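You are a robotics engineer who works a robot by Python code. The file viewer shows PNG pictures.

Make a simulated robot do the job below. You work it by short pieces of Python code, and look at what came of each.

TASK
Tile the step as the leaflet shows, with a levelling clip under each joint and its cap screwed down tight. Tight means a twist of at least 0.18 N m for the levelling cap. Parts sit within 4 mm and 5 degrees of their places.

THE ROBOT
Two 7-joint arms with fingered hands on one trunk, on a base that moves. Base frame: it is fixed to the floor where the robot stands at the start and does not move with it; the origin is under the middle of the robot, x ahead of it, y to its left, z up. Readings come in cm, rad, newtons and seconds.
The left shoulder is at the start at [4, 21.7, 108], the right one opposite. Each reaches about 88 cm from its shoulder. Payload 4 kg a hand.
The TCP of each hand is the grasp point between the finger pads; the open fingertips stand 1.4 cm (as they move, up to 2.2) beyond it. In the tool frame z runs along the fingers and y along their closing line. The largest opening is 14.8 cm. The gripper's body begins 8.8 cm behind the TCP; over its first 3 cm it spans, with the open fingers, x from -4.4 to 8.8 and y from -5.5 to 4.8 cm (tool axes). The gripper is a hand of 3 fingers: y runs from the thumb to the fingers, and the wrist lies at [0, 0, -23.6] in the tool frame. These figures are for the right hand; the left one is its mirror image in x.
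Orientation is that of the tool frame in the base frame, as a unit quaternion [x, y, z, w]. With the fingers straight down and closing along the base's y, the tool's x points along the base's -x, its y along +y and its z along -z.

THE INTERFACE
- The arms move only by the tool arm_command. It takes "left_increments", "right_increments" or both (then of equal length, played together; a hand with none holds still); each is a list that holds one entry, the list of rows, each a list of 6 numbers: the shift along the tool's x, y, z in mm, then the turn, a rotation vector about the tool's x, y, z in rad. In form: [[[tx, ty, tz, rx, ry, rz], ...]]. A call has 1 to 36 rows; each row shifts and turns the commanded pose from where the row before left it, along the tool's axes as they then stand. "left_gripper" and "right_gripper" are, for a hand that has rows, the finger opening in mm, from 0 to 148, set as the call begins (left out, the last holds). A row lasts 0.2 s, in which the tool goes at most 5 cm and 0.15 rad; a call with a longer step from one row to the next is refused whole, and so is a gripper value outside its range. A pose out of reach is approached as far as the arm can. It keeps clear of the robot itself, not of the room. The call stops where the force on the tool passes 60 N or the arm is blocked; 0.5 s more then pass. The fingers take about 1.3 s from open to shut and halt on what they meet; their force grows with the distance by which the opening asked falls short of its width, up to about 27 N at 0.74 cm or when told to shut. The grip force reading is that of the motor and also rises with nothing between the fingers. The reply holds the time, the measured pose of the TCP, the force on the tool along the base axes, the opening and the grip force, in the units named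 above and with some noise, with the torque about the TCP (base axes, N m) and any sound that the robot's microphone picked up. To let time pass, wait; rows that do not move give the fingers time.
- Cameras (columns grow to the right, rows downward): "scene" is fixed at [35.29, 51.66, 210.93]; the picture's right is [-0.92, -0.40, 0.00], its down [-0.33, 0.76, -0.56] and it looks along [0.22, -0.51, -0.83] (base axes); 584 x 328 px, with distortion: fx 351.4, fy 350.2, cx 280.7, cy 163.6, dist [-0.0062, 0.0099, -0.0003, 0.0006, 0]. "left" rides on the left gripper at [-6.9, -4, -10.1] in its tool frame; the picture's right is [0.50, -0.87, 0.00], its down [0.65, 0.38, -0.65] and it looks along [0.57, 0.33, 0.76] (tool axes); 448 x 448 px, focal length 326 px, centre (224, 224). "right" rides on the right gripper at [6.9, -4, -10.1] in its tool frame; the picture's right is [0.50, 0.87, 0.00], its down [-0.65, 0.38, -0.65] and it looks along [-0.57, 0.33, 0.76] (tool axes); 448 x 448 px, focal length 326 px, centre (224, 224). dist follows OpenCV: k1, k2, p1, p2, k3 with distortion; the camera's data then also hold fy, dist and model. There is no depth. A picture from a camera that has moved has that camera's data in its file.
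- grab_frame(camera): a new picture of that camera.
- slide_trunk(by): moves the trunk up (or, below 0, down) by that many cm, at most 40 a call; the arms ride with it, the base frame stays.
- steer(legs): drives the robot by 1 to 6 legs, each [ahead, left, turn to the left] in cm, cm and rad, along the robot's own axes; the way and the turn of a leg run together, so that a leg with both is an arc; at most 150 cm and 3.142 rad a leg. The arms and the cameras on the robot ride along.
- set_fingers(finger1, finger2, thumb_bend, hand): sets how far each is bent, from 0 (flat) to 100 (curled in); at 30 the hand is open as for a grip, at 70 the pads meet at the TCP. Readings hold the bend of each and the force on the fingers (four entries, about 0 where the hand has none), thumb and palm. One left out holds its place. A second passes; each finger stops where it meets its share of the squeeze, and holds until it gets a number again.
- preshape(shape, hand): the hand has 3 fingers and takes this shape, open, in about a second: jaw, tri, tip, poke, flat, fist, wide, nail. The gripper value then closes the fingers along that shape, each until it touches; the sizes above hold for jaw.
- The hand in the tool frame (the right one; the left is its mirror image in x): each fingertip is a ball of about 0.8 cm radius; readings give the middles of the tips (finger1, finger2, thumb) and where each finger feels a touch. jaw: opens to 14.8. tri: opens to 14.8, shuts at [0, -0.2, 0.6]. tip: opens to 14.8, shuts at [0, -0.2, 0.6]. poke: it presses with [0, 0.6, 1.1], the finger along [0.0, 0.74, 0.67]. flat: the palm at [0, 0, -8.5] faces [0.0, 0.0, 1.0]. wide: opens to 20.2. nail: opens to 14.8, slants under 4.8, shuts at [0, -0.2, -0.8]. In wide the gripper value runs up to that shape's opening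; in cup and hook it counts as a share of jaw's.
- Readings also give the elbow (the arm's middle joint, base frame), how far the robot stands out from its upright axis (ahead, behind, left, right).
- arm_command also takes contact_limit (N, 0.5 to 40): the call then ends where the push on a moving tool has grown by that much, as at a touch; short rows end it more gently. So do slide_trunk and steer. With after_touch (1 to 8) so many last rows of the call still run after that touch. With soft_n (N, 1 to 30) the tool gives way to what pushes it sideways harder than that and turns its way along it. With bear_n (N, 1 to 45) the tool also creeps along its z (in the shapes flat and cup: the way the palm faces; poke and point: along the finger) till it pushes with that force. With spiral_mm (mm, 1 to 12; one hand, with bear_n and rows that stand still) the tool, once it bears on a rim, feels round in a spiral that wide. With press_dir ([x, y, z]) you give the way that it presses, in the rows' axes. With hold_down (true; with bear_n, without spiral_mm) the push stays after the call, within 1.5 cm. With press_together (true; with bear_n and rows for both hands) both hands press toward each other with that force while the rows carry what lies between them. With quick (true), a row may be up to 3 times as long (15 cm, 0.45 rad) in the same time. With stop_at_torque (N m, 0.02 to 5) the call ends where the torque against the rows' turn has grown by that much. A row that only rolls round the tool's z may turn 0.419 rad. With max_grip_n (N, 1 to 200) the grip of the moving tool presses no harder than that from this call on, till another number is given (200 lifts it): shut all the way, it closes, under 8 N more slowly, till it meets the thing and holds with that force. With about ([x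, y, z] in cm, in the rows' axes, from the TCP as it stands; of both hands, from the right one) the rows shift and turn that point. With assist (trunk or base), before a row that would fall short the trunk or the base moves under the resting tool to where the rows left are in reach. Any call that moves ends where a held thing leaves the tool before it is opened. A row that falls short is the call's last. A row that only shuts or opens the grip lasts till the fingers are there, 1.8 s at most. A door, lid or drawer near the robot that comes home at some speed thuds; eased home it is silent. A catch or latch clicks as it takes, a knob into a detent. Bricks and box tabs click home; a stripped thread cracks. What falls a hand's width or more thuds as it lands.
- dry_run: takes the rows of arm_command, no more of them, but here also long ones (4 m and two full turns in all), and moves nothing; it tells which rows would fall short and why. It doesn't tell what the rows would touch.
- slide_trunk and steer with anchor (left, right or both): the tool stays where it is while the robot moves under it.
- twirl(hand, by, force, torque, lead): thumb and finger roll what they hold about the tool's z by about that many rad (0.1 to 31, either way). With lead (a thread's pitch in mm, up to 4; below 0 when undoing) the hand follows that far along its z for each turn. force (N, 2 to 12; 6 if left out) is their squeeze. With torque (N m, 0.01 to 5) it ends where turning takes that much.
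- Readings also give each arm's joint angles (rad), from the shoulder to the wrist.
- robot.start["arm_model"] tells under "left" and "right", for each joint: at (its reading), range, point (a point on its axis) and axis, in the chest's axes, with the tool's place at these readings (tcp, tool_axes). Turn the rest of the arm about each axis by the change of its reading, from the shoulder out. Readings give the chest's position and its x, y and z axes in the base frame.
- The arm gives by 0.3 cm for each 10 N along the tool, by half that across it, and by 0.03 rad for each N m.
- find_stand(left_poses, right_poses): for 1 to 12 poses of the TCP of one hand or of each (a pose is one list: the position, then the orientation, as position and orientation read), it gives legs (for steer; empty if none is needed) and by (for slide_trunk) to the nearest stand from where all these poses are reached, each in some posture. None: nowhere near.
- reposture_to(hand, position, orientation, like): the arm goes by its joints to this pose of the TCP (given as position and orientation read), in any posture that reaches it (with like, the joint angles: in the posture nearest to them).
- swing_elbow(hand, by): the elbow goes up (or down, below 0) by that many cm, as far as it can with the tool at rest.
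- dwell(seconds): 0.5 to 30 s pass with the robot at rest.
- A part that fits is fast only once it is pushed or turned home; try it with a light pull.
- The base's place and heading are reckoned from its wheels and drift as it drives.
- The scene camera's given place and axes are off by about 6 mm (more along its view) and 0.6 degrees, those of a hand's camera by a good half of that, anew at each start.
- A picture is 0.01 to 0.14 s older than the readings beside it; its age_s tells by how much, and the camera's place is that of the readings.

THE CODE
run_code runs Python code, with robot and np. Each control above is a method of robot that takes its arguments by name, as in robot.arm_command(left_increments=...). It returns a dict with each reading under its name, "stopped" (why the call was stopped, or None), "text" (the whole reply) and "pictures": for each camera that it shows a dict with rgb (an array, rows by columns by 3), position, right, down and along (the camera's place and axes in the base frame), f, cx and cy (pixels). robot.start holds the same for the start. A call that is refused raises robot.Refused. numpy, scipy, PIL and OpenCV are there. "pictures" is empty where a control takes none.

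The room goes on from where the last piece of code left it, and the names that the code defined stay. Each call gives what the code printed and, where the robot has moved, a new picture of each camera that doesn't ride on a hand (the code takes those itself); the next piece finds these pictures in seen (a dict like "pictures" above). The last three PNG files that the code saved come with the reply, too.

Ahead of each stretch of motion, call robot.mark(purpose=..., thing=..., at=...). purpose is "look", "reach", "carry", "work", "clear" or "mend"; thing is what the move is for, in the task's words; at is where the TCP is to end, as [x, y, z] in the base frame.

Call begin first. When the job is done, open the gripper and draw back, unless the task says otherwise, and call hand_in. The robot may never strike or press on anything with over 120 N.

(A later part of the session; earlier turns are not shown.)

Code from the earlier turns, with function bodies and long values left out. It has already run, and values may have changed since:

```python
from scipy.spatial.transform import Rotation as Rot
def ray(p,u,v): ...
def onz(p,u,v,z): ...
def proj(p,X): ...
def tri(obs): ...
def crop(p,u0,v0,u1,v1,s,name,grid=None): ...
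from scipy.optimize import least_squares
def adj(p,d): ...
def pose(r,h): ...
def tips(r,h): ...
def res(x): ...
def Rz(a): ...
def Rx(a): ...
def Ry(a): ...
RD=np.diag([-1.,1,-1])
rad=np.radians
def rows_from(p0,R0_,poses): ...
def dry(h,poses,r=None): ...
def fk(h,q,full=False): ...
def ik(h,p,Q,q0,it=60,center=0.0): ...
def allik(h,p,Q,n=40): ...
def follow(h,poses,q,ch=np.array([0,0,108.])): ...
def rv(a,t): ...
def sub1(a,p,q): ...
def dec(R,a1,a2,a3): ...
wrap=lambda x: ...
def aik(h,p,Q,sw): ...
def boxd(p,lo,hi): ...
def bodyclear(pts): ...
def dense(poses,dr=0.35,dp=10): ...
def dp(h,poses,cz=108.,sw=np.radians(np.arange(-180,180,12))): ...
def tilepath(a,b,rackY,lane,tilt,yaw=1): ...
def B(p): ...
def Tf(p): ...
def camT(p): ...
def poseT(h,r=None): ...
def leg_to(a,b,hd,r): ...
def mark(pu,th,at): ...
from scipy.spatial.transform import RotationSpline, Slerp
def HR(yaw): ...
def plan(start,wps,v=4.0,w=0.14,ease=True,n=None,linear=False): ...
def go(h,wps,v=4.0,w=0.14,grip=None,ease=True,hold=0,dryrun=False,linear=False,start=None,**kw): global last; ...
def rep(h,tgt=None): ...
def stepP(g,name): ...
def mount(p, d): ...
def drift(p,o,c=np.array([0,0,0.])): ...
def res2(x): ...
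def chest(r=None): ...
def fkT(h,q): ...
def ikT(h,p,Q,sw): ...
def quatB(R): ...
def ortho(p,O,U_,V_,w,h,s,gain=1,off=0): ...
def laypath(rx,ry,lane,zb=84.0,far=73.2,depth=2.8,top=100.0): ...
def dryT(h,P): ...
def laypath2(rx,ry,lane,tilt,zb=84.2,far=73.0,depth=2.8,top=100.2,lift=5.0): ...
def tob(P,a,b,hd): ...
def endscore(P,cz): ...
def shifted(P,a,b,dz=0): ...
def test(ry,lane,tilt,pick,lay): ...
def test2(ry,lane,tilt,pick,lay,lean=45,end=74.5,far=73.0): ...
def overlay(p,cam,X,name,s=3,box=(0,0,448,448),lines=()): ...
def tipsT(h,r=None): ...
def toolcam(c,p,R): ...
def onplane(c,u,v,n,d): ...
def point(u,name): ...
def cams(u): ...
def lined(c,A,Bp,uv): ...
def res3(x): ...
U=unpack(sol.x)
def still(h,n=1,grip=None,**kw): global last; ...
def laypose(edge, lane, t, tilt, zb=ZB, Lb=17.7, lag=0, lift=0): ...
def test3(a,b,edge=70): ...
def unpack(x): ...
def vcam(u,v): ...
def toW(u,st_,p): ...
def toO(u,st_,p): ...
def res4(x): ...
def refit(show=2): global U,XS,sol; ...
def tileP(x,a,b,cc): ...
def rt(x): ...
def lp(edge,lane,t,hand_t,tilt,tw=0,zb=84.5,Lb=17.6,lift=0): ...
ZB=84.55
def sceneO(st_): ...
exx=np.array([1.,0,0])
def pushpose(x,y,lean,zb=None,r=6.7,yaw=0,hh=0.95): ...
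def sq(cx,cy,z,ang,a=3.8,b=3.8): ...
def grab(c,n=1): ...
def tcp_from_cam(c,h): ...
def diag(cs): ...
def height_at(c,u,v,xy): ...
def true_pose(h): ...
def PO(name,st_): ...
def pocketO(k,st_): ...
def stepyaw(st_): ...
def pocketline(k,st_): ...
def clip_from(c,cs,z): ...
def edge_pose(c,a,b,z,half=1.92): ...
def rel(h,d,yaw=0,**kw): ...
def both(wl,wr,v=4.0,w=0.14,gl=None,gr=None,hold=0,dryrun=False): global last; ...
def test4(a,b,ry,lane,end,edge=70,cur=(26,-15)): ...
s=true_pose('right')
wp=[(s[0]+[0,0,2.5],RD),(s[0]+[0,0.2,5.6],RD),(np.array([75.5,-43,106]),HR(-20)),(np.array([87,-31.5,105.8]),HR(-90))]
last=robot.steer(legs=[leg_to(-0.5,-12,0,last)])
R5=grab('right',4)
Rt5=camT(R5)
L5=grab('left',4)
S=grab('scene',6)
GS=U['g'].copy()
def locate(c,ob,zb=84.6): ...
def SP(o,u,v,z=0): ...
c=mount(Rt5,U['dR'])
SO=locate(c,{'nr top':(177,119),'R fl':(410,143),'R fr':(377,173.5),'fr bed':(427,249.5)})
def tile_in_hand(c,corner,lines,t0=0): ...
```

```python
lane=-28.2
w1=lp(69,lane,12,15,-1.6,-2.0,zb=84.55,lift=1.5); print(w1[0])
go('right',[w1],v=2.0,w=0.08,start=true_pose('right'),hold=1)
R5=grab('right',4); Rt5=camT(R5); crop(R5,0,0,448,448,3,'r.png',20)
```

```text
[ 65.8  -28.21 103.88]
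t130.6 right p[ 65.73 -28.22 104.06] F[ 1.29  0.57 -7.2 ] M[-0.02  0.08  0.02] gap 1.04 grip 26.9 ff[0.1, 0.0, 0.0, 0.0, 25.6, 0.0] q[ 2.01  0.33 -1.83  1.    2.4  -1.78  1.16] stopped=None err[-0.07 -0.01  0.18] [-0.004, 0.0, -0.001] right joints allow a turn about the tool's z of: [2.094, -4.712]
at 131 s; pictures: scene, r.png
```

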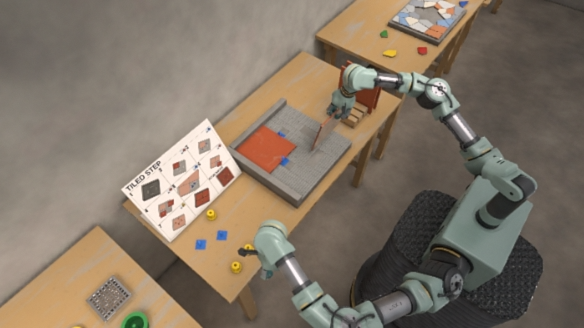

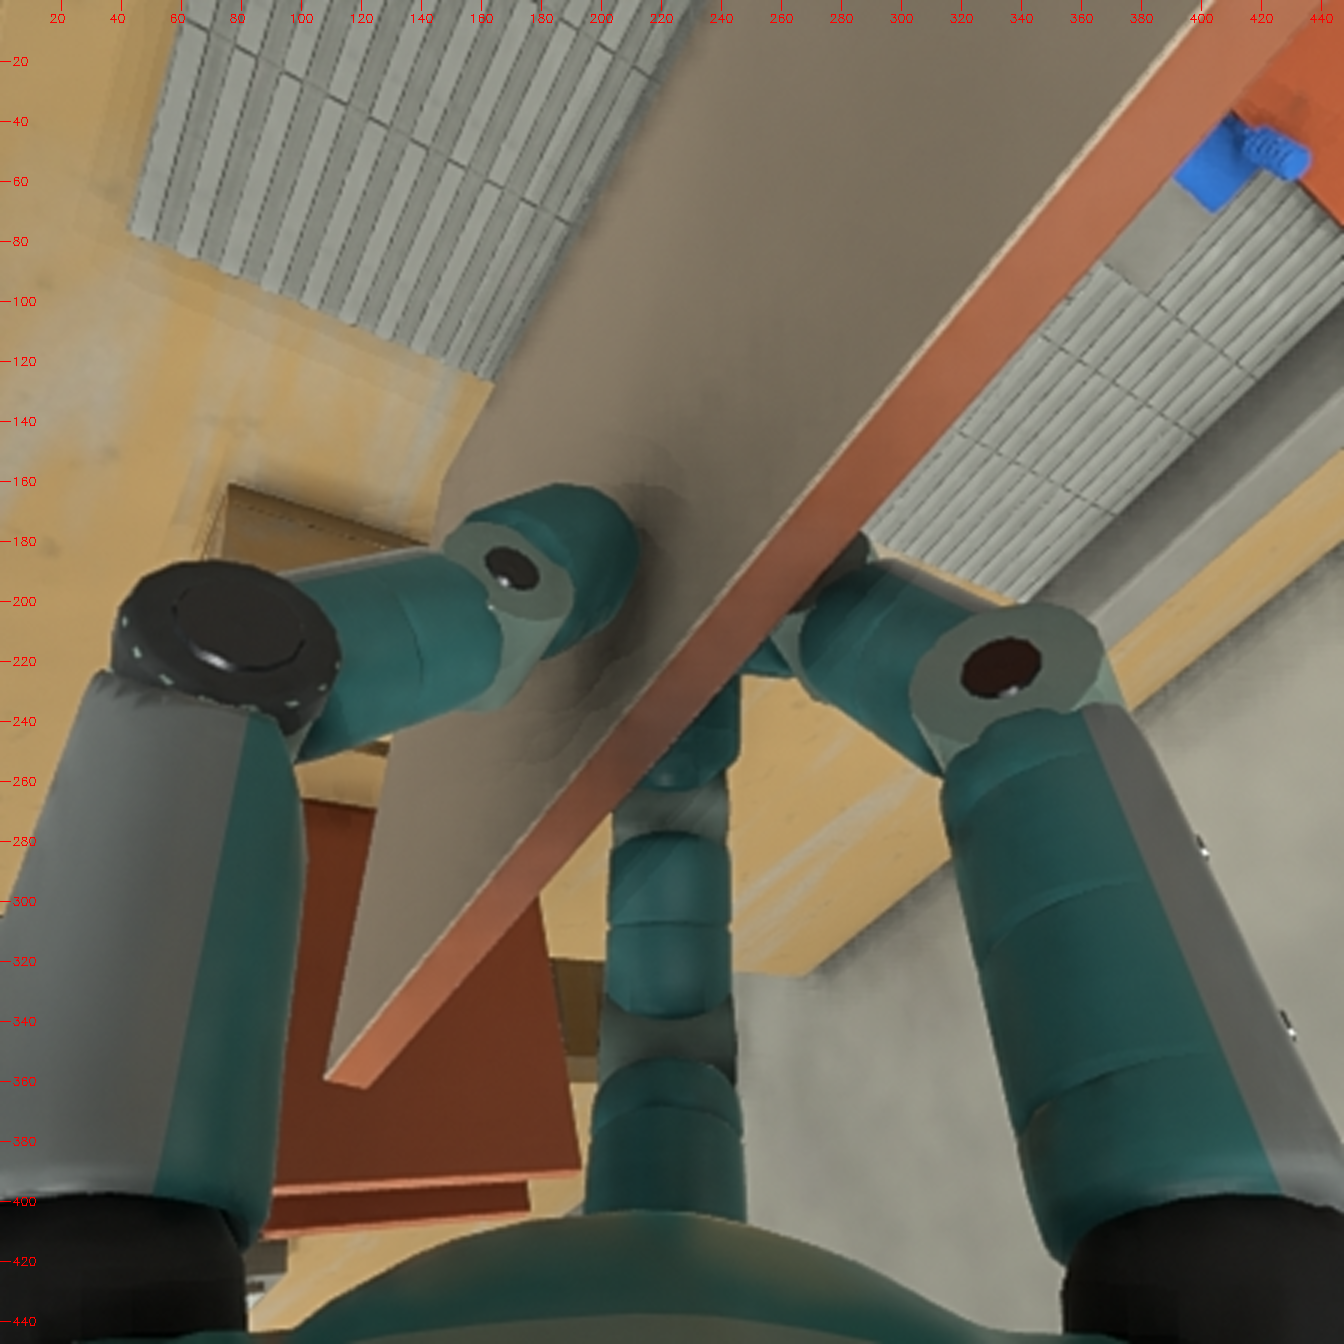

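```python
c=mount(Rt5,U['dR']); c['raw']=Rt5
SO2=locate(c,{'nr top':(42.7,76.5),'fr bed':(338,200.5),'F fr':(381,98.5)})
x=tile_in_hand(c,[(107.7,359),(121.5,362.5)],[('top',(401,0)),('top',(260,174)),('bot',(233,0)),('bot',(164,127)),('bot',(149,155)),('side',(129,252))],t0=12)
print(SP(SO2,38,30.35),SP(SO2,28,30.35),SP(SO2,10,30.35))
```

```text
step [96.41  2.65] yaw -0.04 dz -0.29 res [-0.8 -0.2  1.9  0.6 -0.   0.9 -1.9]
rot [-0.36  1.19 -0.72] off [-0.18 -0.16 -0.1 ] res [ 0.2  0.5  1.1 -0.2 -1.8 -0.8 -0.3 -0.3  0.5 -0.7  0.   0.3 -0.8]
corners [array([ 68.56, -18.66,  85.75]), array([ 68.31, -38.66,  85.88]), array([ 64.81, -18.49, 105.4 ]), array([ 64.56, -38.49, 105.53])]
[ 58.39 -27.67   0.  ] [ 68.39 -27.68   0.  ] [ 86.39 -27.69   0.  ]
at 131 s; pictures: none, as the robot has not moved
```

```python
lane=-27.95
go('right',[lp(69,lane,12,16,-1.8,-2.7,zb=84.55,lift=0.5),lp(69,lane,12,16,-1.8,-2.7,zb=84.55,lift=-0.5)],v=0.35,ease=False,contact_limit=3,start=true_pose('right'))
tp=true_pose('right')[0]; dz=tp[2]-lp(69,lane,12,16,-1.8,-2.7,zb=84.55)[0][2]; print(tp,dz)
if last['stopped'] and abs(dz)<0.6:
    Lb=17.6+dz
    wp=[lp(e,lane,t,ht,-1.8,tw,zb=84.55,Lb=Lb) for t,ht,e,tw in [(20,22,69,-2.5),(30,31,69,-2),(40,40,69,-2),(50,49,69.2,-1.5),(60,58,69.9,-1),(70,67,71,-0.5),(80,76,71.9,0),(87.5,82,72.3,0)]]
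    go('right',wp,v=2.5,w=0.11,dryrun=True,start=true_pose('right'))
```

```text
t132.8 right p[ 65.83 -27.94 102.22] F[-0.16  0.58 -3.5 ] M[-0.03  0.06 -0.01] gap 1.04 grip 26.7 ff[0.0, 0.1, 0.1, 0.0, 26.2, 0.0] q[ 1.98  0.35 -1.82  1.06  2.33 -1.72  1.16] stopped=stopped in row 7 (right hand): the force on the tool changed by as much as was asked; the commanded pose now lies on the row's line, as far along as the tool got err[0.05 0.02 0.34] [-0.0, 0.001, -0.003] right joints allow a turn about the tool's z of: [2.269, -4.712] stopped in row 7 (right hand): the force on the tool changed by as much as was asked; the commanded pose now lies on the row's line, as far along as the tool got
[ 65.71 -28.06 102.12] -0.2627443286652067
12 every row is in reach
right fingertips at the last pose, as now bent (base frame): [[45.6, -41.4, 86.5], [45.2, -42.4, 86.5], [45.3, -41.7, 84.7]]
at 133 s; pictures: scene
```

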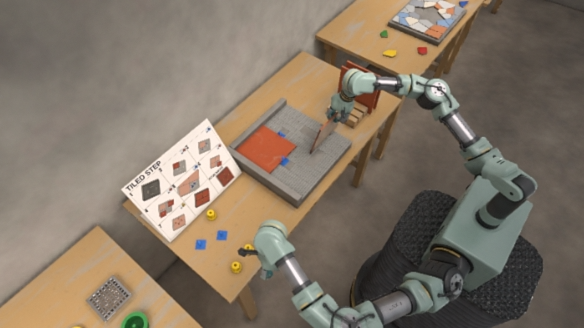

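```python
s=true_pose('right'); ps=plan(s,wp,v=2.5,w=0.11); pe,Re=ps[-1]
ps+=[(np.r_[pe[:2],z],Re) for z in np.linspace(pe[2],85.35,4)[1:]]
last=robot.arm_command(right_increments=[rows_from(*s,ps)+[[0.0]*6]*3]); rep('right',ps[-1]); print(last['right_mean force'],true_pose('right')[0])
R7=grab('right',2); crop(R7,0,0,448,448,2,'r.png',20); S=grab('scene',6); crop(S,215,80,375,240,6,'s1.png',10)
```

```text
t136.6 right p[ 54.53 -27.9   85.46] F[-0.63  0.03 -0.6 ] M[-0.06 -0.17 -0.03] gap 0.99 grip 26.9 ff[0.1, 0.0, 0.0, 0.1, 25.9, 0.0] q[ 1.3   0.68 -2.    2.25  0.25 -1.99  2.55] stopped=None err[-0.    0.07  0.11] [-0.001, -0.007, 0.002] right joints allow a turn about the tool's z of: [2.269, -6.109]
[-0.83, 0.31, -1.76] [ 54.6  -27.84  85.51]
at 137 s; pictures: scene, r.png, s1.png
```

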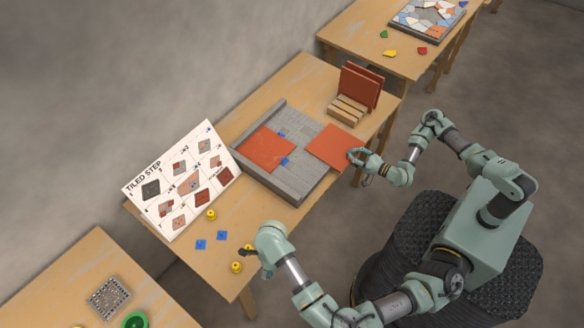

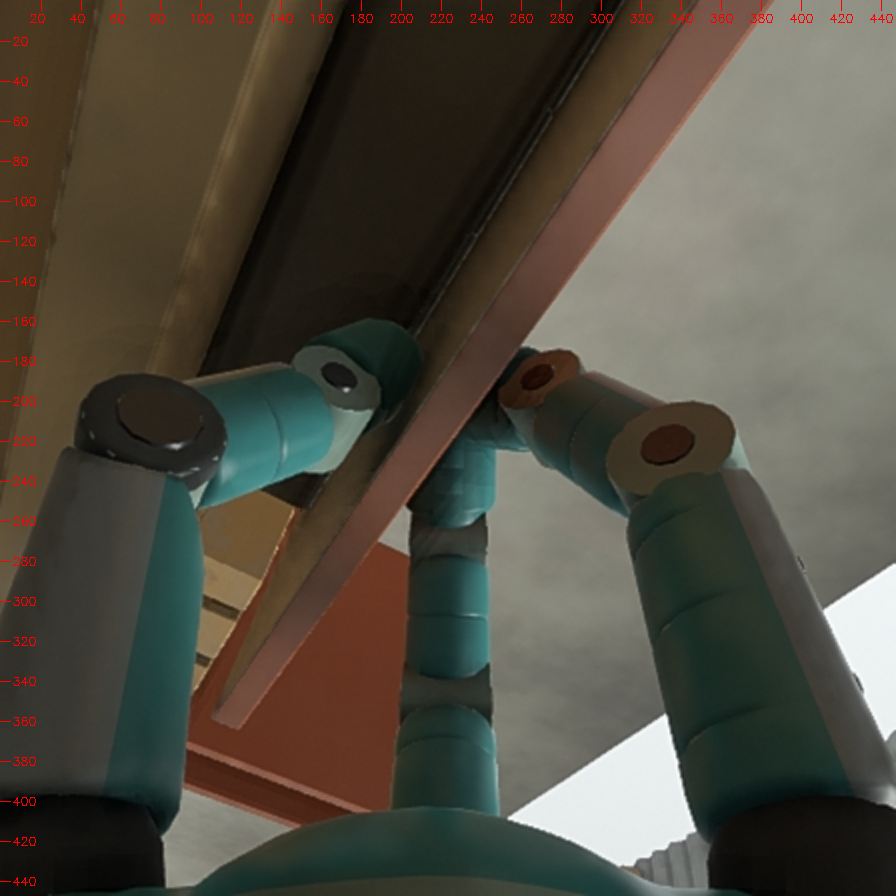

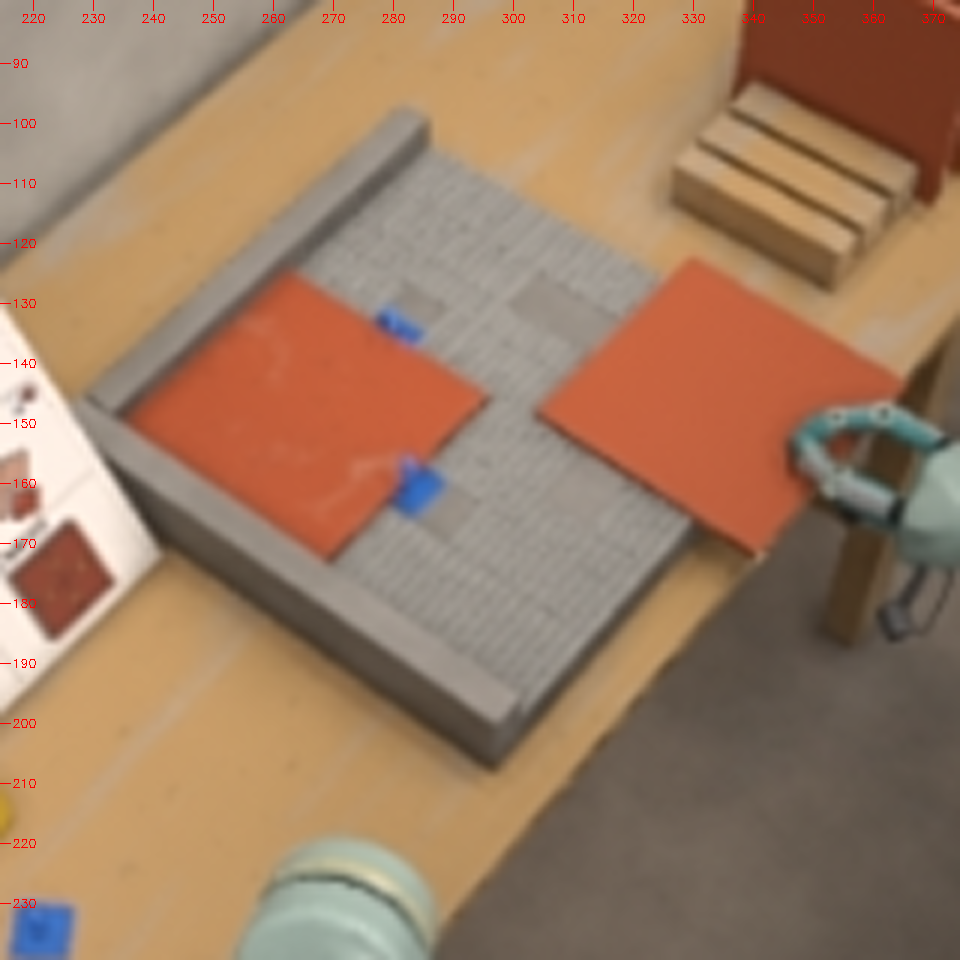

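```python
mark('clear','second tile',[50.3,-27.9,85.6])
still('right',1,33)
s=true_pose('right'); go('right',[(s[0]+[-4.0,0,0.1],s[1])],v=1.6,start=s)
sc=sceneO(2); S=grab('scene',6)
T2=np.array([onz(sc,*uv,ZB+0.8) for uv in [(303.5,148.3),(329.7,122),(341,172.3),(295.8,145.7),(263,124.3)]]); print(T2)
mark('reach','second tile',pushpose(50.2,-28,45)[0])
pp=pushpose(50.2,-28.0,45,hh=1.05); s=true_pose('right')
mid=((s[0]+pp[0])/2+[-1.0,0,1.2],Slerp([0,1],Rot.from_matrix([s[1],pp[1]]))(0.5).as_matrix())
go('right',[mid,pp],v=3,w=0.14,grip=120,start=s)
print(tipsT('right'))
R8=grab('right',3); crop(R8,0,0,448,300,3,'r.png',20)
```

```text
t138.2 right p[ 54.42 -27.93  85.39] F[ 0.44  0.64 -0.2 ] M[-0.01 -0.    0.  ] gap 3.41 grip 0.1 ff[0.1, 0.1, 0.0, 0.0, 0.1, 0.0] q[ 1.3   0.68 -2.    2.25  0.26 -1.99  2.55] stopped=None right joints allow a turn about the tool's z of: [2.269, -6.109]
[[2.13, 1.22, 0.64], [-2.09, 1.24, 0.45], [0.06, -2.4, 0.69]] [61.0, 61.0, 61.0]
t139.5 right p[ 50.64 -27.7   85.51] F[ 0.97 -0.14  0.3 ] M[-0.01 -0.    0.02] gap 3.41 grip 0.1 ff[0.0, 0.1, 0.1, 0.0, 0.0, 0.0] q[ 1.22  0.7  -1.97  2.37  0.27 -2.15  2.55] stopped=None err[0.05 0.13 0.02] [-0.001, 0.0, -0.001] right joints allow a turn about the tool's z of: [2.269, -6.283]
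[[ 72.6  -17.48  85.35]
 [ 72.42 -37.35  85.35]
 [ 52.56 -17.37  85.35]
 [ 76.15 -16.47  85.35]
 [ 95.83 -16.72  85.35]]
t142.0 right p[ 52.26 -28.02  88.39] F[-0.07 -0.12 -0.6 ] M[-0.01 -0.    0.02] gap 11.79 grip 0.0 ff[0.0, 0.0, 0.1, 0.0, 0.0, 0.0] q[ 1.98  0.59 -2.2   2.31  1.15 -1.48  1.35] stopped=None err[ 0.1  -0.02  0.01] [-0.001, -0.002, 0.0] right joints allow a turn about the tool's z of: [1.745, -4.538]
[[ 50.35 -22.22  85.55]
 [ 57.44 -28.08  92.73]
 [ 50.3  -33.85  85.59]]
at 142 s; pictures: scene, r.png
```

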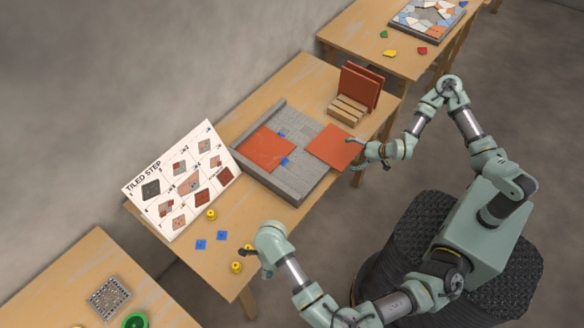

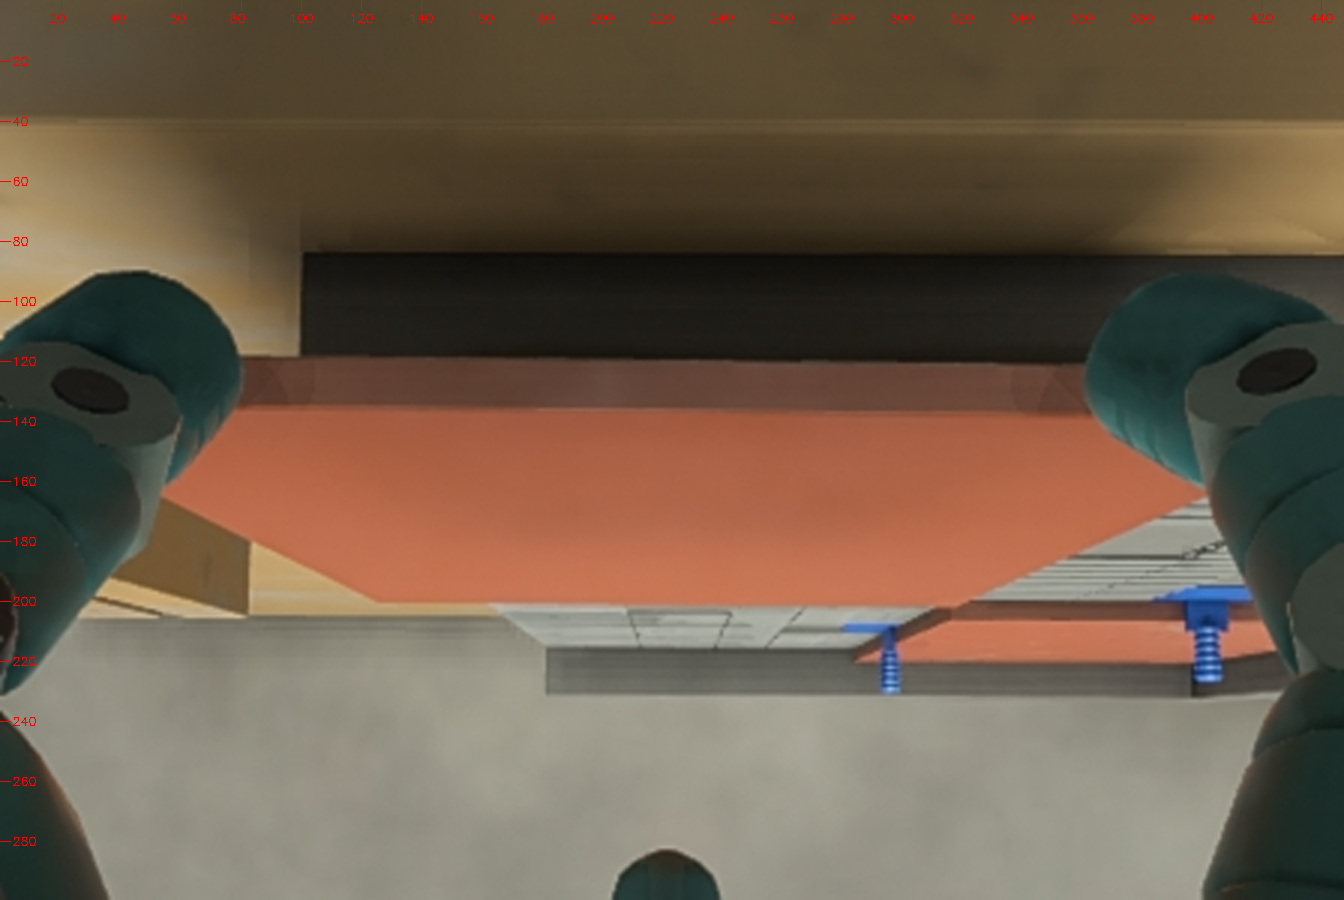

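```python
c=mount(camT(R8),U['dR'])
for nm,uv,x in [('t2 far r',(125,200.3),72.6),('t2 far l',(320,202),72.6),('t1 near r top',(316,206.5),76.2),('stem F',(296.2,222),86),('t1 far r',(284,220),96.1),('corner',(397.5,228),96.1),('stem L',(402,218),76.0),('bed r far',(181.5,222),96.1),('bed r near',(100.5,84),58.1)]:
    print(nm,onplane(c,*uv,exx,x))
print(onz(c,400,165.5,85.3),onz(c,54,165.5,85.3),onz(c,100,135,85.3),onz(c,350,137.3,85.3))
```

```text
t2 far r [ 72.6  -38.08  84.98]
t2 far l [ 72.6  -17.79  85.01]
t1 near r top [ 76.2  -17.16  85.04]
stem F [ 86.   -17.22  86.14]
t1 far r [ 96.1  -17.07  85.06]
corner [96.1   2.97 86.34]
stem L [76.   -7.36 86.32]
bed r far [ 96.1  -35.11  85.54]
bed r near [ 58.1  -35.39  79.88]
[ 55.86 -18.59  85.3 ] [ 56.46 -37.14  85.3 ] [ 51.44 -32.77  85.3 ] [ 51.46 -22.97  85.3 ]
at 142 s; pictures: none, as the robot has not moved
```

```python
mark('work','second tile',pushpose(76,-27.3,45)[0])
go('right',[pushpose(52.5,-28.0,45,hh=1.0),pushpose(62.5,-28.0,45,hh=1.0)],v=1.3,start=true_pose('right'),hold=2)
print(tipsT('right'),last['right_mean force'])
R8=grab('right',3); crop(R8,0,60,448,300,3,'r.png',20); crop(R8,280,170,400,250,10,'r2.png',10)
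```

```text
t145.2 right p[ 64.3  -28.16  88.4 ] F[-1.18 -0.96  1.6 ] M[0.06 0.08 0.02] gap 11.91 grip 0.0 ff[1.4, 0.1, 0.0, 0.1, 1.0, 0.0] q[ 1.89  0.53 -2.14  1.83  1.17 -1.15  0.91] stopped=None err[-0.16 -0.16  0.07] [0.004, -0.001, -0.002] right joints allow a turn about the tool's z of: [2.269, -4.014]
[[ 62.39 -22.33  85.6 ]
 [ 69.48 -28.26  92.73]
 [ 62.32 -34.01  85.58]] [-2.72, 1.1, 0.1]
at 145 s; pictures: scene, r.png, r2.png
```

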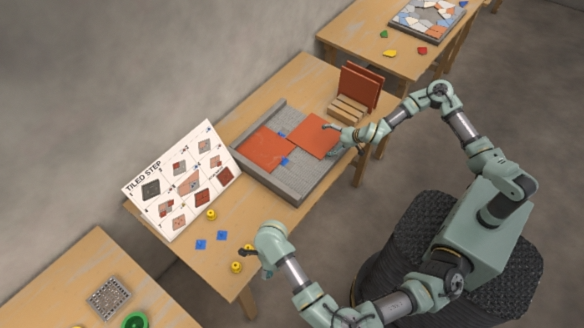

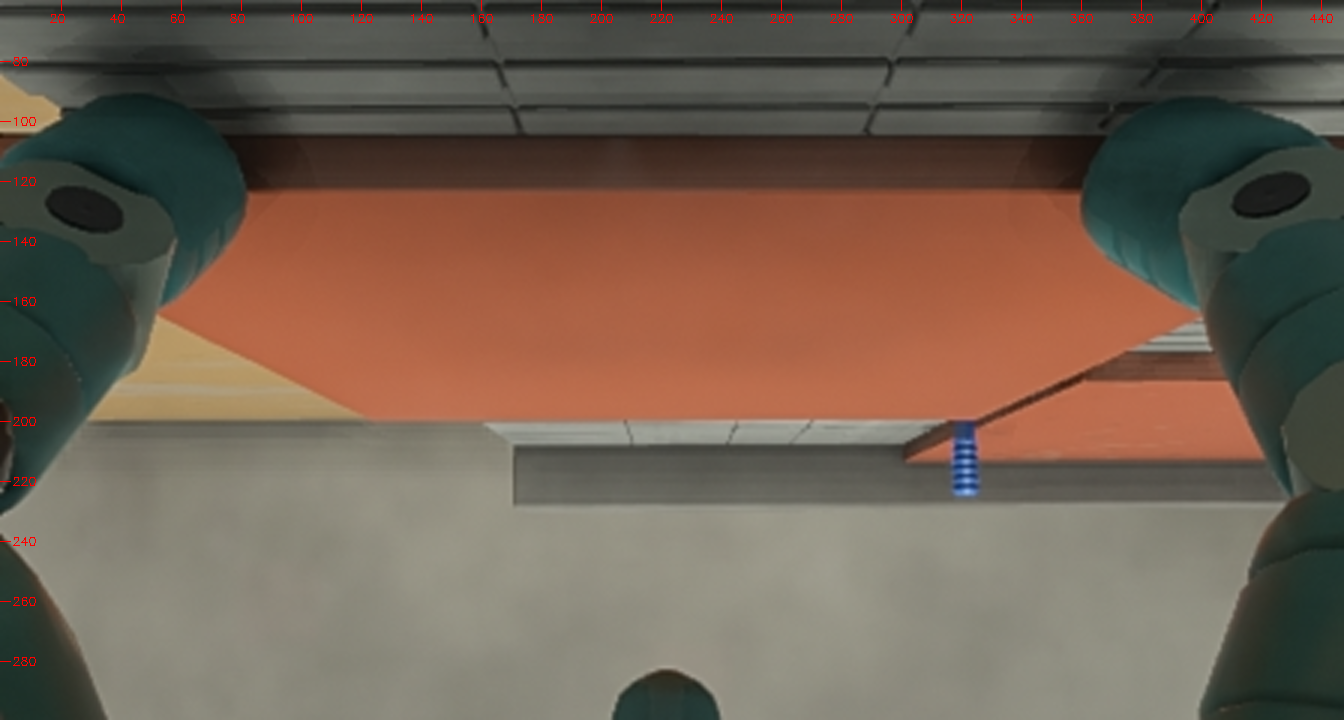

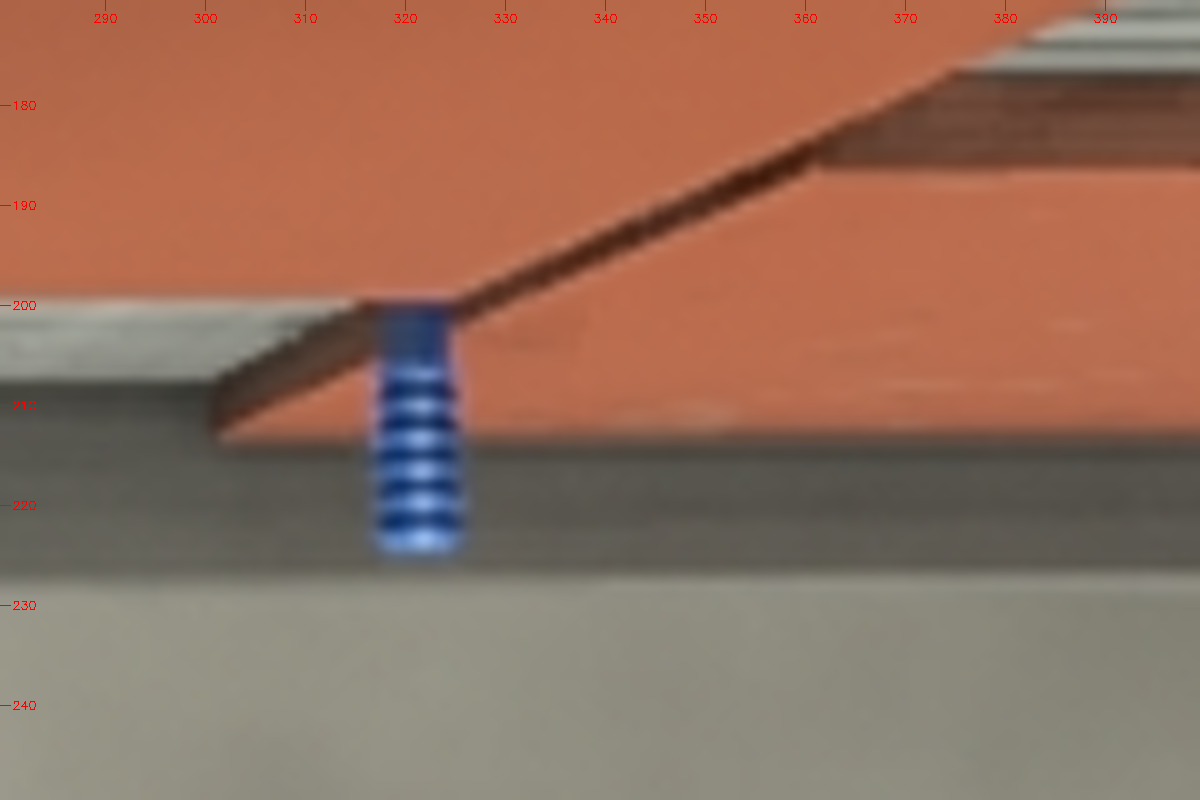

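```python
c=mount(camT(R8),U['dR'])
for nm,uv,x in [('t2 far l',(325,199.3),83.1),('t2 far r',(122,199),83.1),('t1 near r top',(361.5,186),76.2),('blade',(324.3,202),85.3),('stem',(321.3,218),86),('t1 far r',(301,213.3),96.1)]: print(nm,onplane(c,*uv,exx,x))
s=pushpose(62.5,-28.0,45,hh=1.0)
go('right',[pushpose(64.3,-28.15,45,hh=1.0,yaw=-0.2),pushpose(67.2,-28.15,45,hh=1.0,yaw=-0.2)],v=0.5,ease=False,start=s,contact_limit=5)
print(tipsT('right'))
R8=grab('right',3); crop(R8,280,150,448,250,8,'r2.png',10)
```

```text
t2 far l [ 83.1  -17.89  85.09]
t2 far r [ 83.1  -38.01  85.03]
t1 near r top [ 76.2  -17.2   85.03]
blade [ 85.3  -17.27  85.06]
stem [ 86.   -17.42  86.71]
t1 far r [ 96.1  -17.15  85.2 ]
t147.8 right p[ 69.03 -28.13  88.38] F[-2.23 -0.21 -0.2 ] M[-0.08  0.08  0.04] gap 11.99 grip 0.1 ff[1.5, 0.1, 0.0, 0.0, 1.2, 0.0] q[ 1.87  0.47 -2.14  1.61  1.23 -1.02  0.73] stopped=None err[-0.13  0.03  0.05] [0.004, -0.0, 0.002] right joints allow a turn about the tool's z of: [2.443, -3.84]
[[ 67.09 -22.18  85.58]
 [ 74.21 -28.22  92.71]
 [ 66.96 -34.03  85.56]]
at 148 s; pictures: scene, r2.png
```

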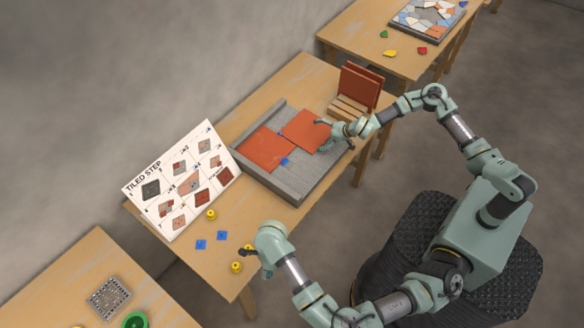

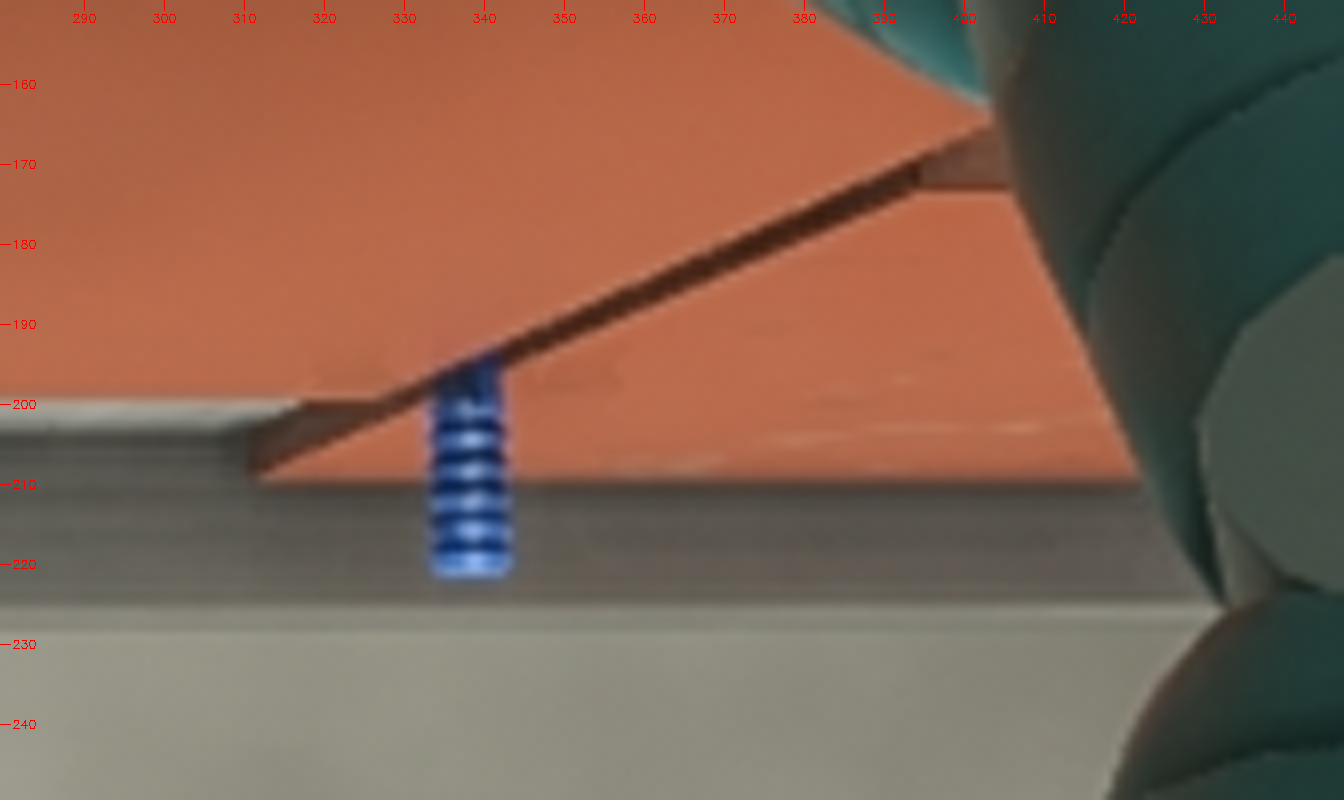

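```python
s=pushpose(67.2,-28.15,45,hh=1.0,yaw=-0.2)
ps=plan(s,[pushpose(71.5,-27.85,45,hh=1.0,yaw=0.2),pushpose(74.6,-27.75,45,hh=1.0,yaw=0.3)],v=1.2)
ps+=[pushpose(x,-27.75,45,hh=1.0,yaw=0.3) for x in (75.0,75.4,75.7,76.0)]
last=robot.arm_command(right_increments=[rows_from(*s,ps)+[[0.0]*6]*3]); rep('right',ps[-1]); print(tipsT('right'),last['right_mean force'])
R8=grab('right',3); crop(R8,0,60,448,300,3,'r.png',20); crop(R8,280,130,448,250,8,'r2.png',10); S=grab('scene',6); crop(S,215,80,375,240,6,'s1.png',10)
```

```text
t151.2 right p[ 77.71 -27.81  88.51] F[-7.42 -0.96  2.2 ] M[-0.01  0.23  0.03] gap 12.05 grip 0.0 ff[3.8, 0.0, 0.0, 0.0, 3.2, 0.0] q[ 1.76  0.31 -2.09  1.11  1.45 -0.86  0.29] stopped=None err[-0.25 -0.07  0.18] [0.004, 0.006, -0.009] right joints allow a turn about the tool's z of: [2.793, -3.316]
[[ 75.59 -21.95  85.64]
 [ 82.92 -27.92  92.8 ]
 [ 75.62 -33.71  85.71]] [-6.2, 1.26, 1.9]
at 151 s; pictures: scene, r.png, r2.png, s1.png
```

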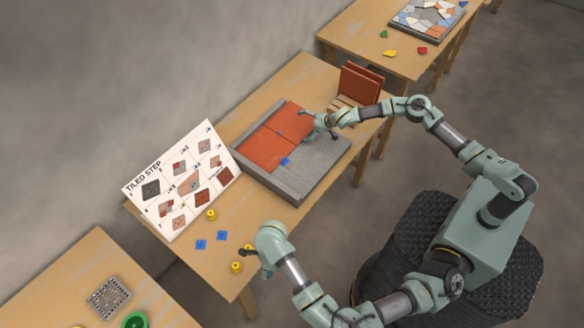

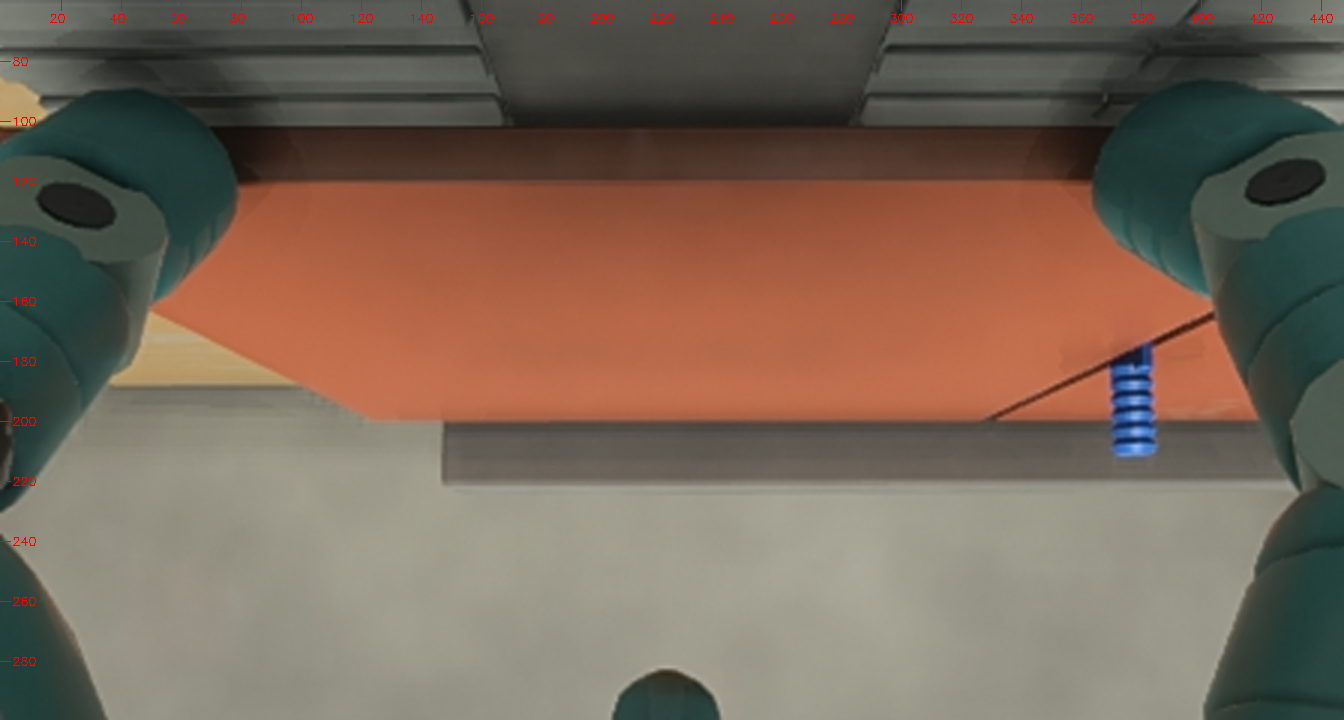

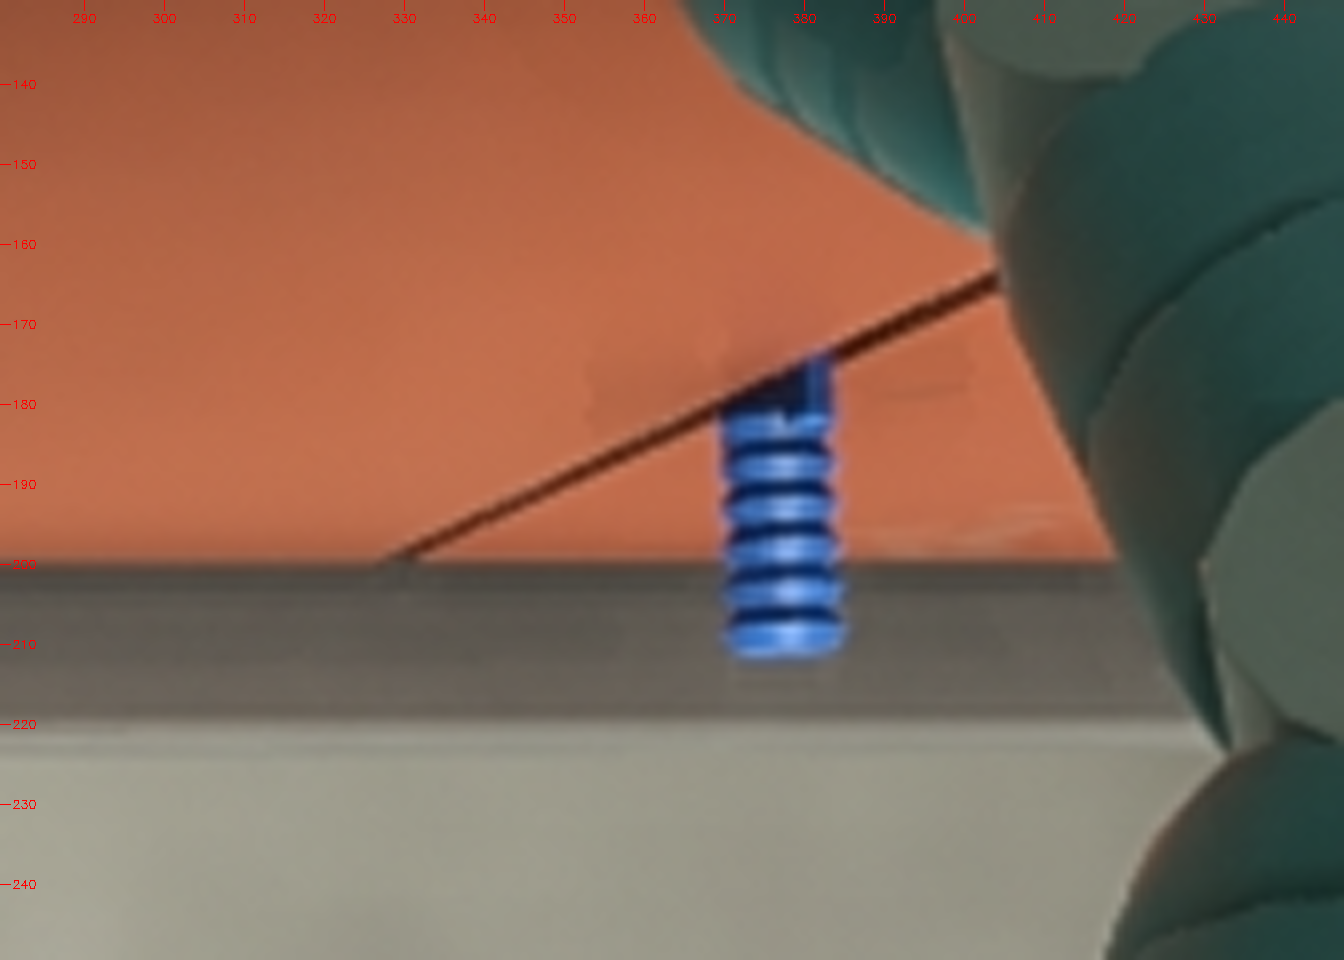

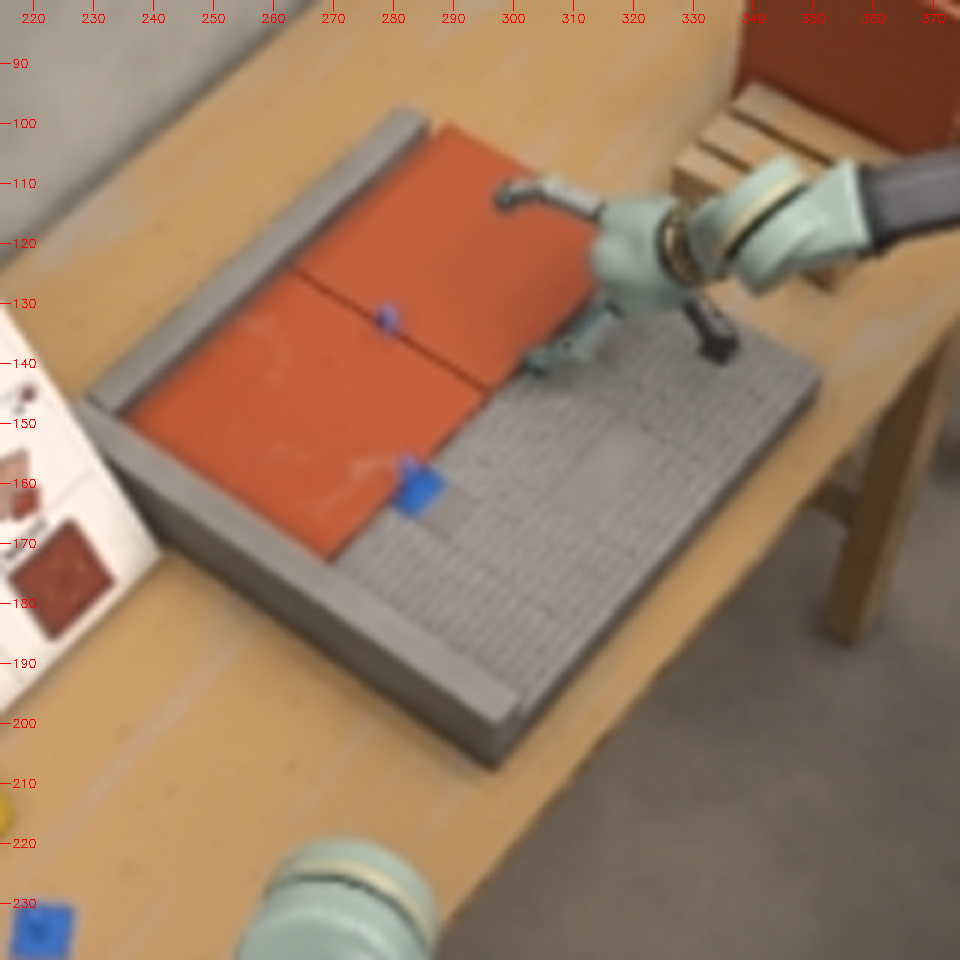

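```python
s=pushpose(76.0,-27.75,45,hh=1.0,yaw=0.3); p,R=s
mark('reach','third tile',[71.3,-57.2,99.1])
wp=[(p+[-2.5,0,1.5],R),(np.array([67,-33,100.]),Ry(-rad(26))@HR(-18)),(np.array([58,-45,107.5]),Ry(-rad(6))@HR(-5)),(np.array([54.8,-54.2,107.5]),HR(0))]
go('right',wp,start=s,v=4.2,w=0.12)
last=robot.steer(legs=[leg_to(16,-15,0,last)]); rep('right'); print(last['robot x, y, heading'])
R9=grab('right',4); Rt9c=camT(R9); crop(R9,0,0,448,448,3,'r.png',20)
```

```text
t154.1 right p[ 54.7  -54.42 107.36] F[-0.23 -0.27 -0.6 ] M[0.01 0.01 0.01] gap 11.94 grip 0.0 ff[0.1, 0.1, 0.0, 0.0, 0.0, 0.0] q[ 2.19  0.73 -2.04  0.96  2.79 -2.27 -0.58] stopped=None err[-0.1  -0.22 -0.14] [0.012, -0.0, -0.001] right joints allow a turn about the tool's z of: [3.665, -2.967]
t156.1 right p[ 71.65 -57.26 107.18] F[ 0.2  -1.09 -1.2 ] M[0.04 0.02 0.03] gap 11.94 grip 0.1 ff[0.0, 0.0, 0.0, 0.0, 0.0, 0.0] q[ 2.19  0.73 -2.04  0.96  2.79 -2.27 -0.58] stopped=None
[11.67, -19.12, -0.274]
at 156 s; pictures: scene, r.png
```

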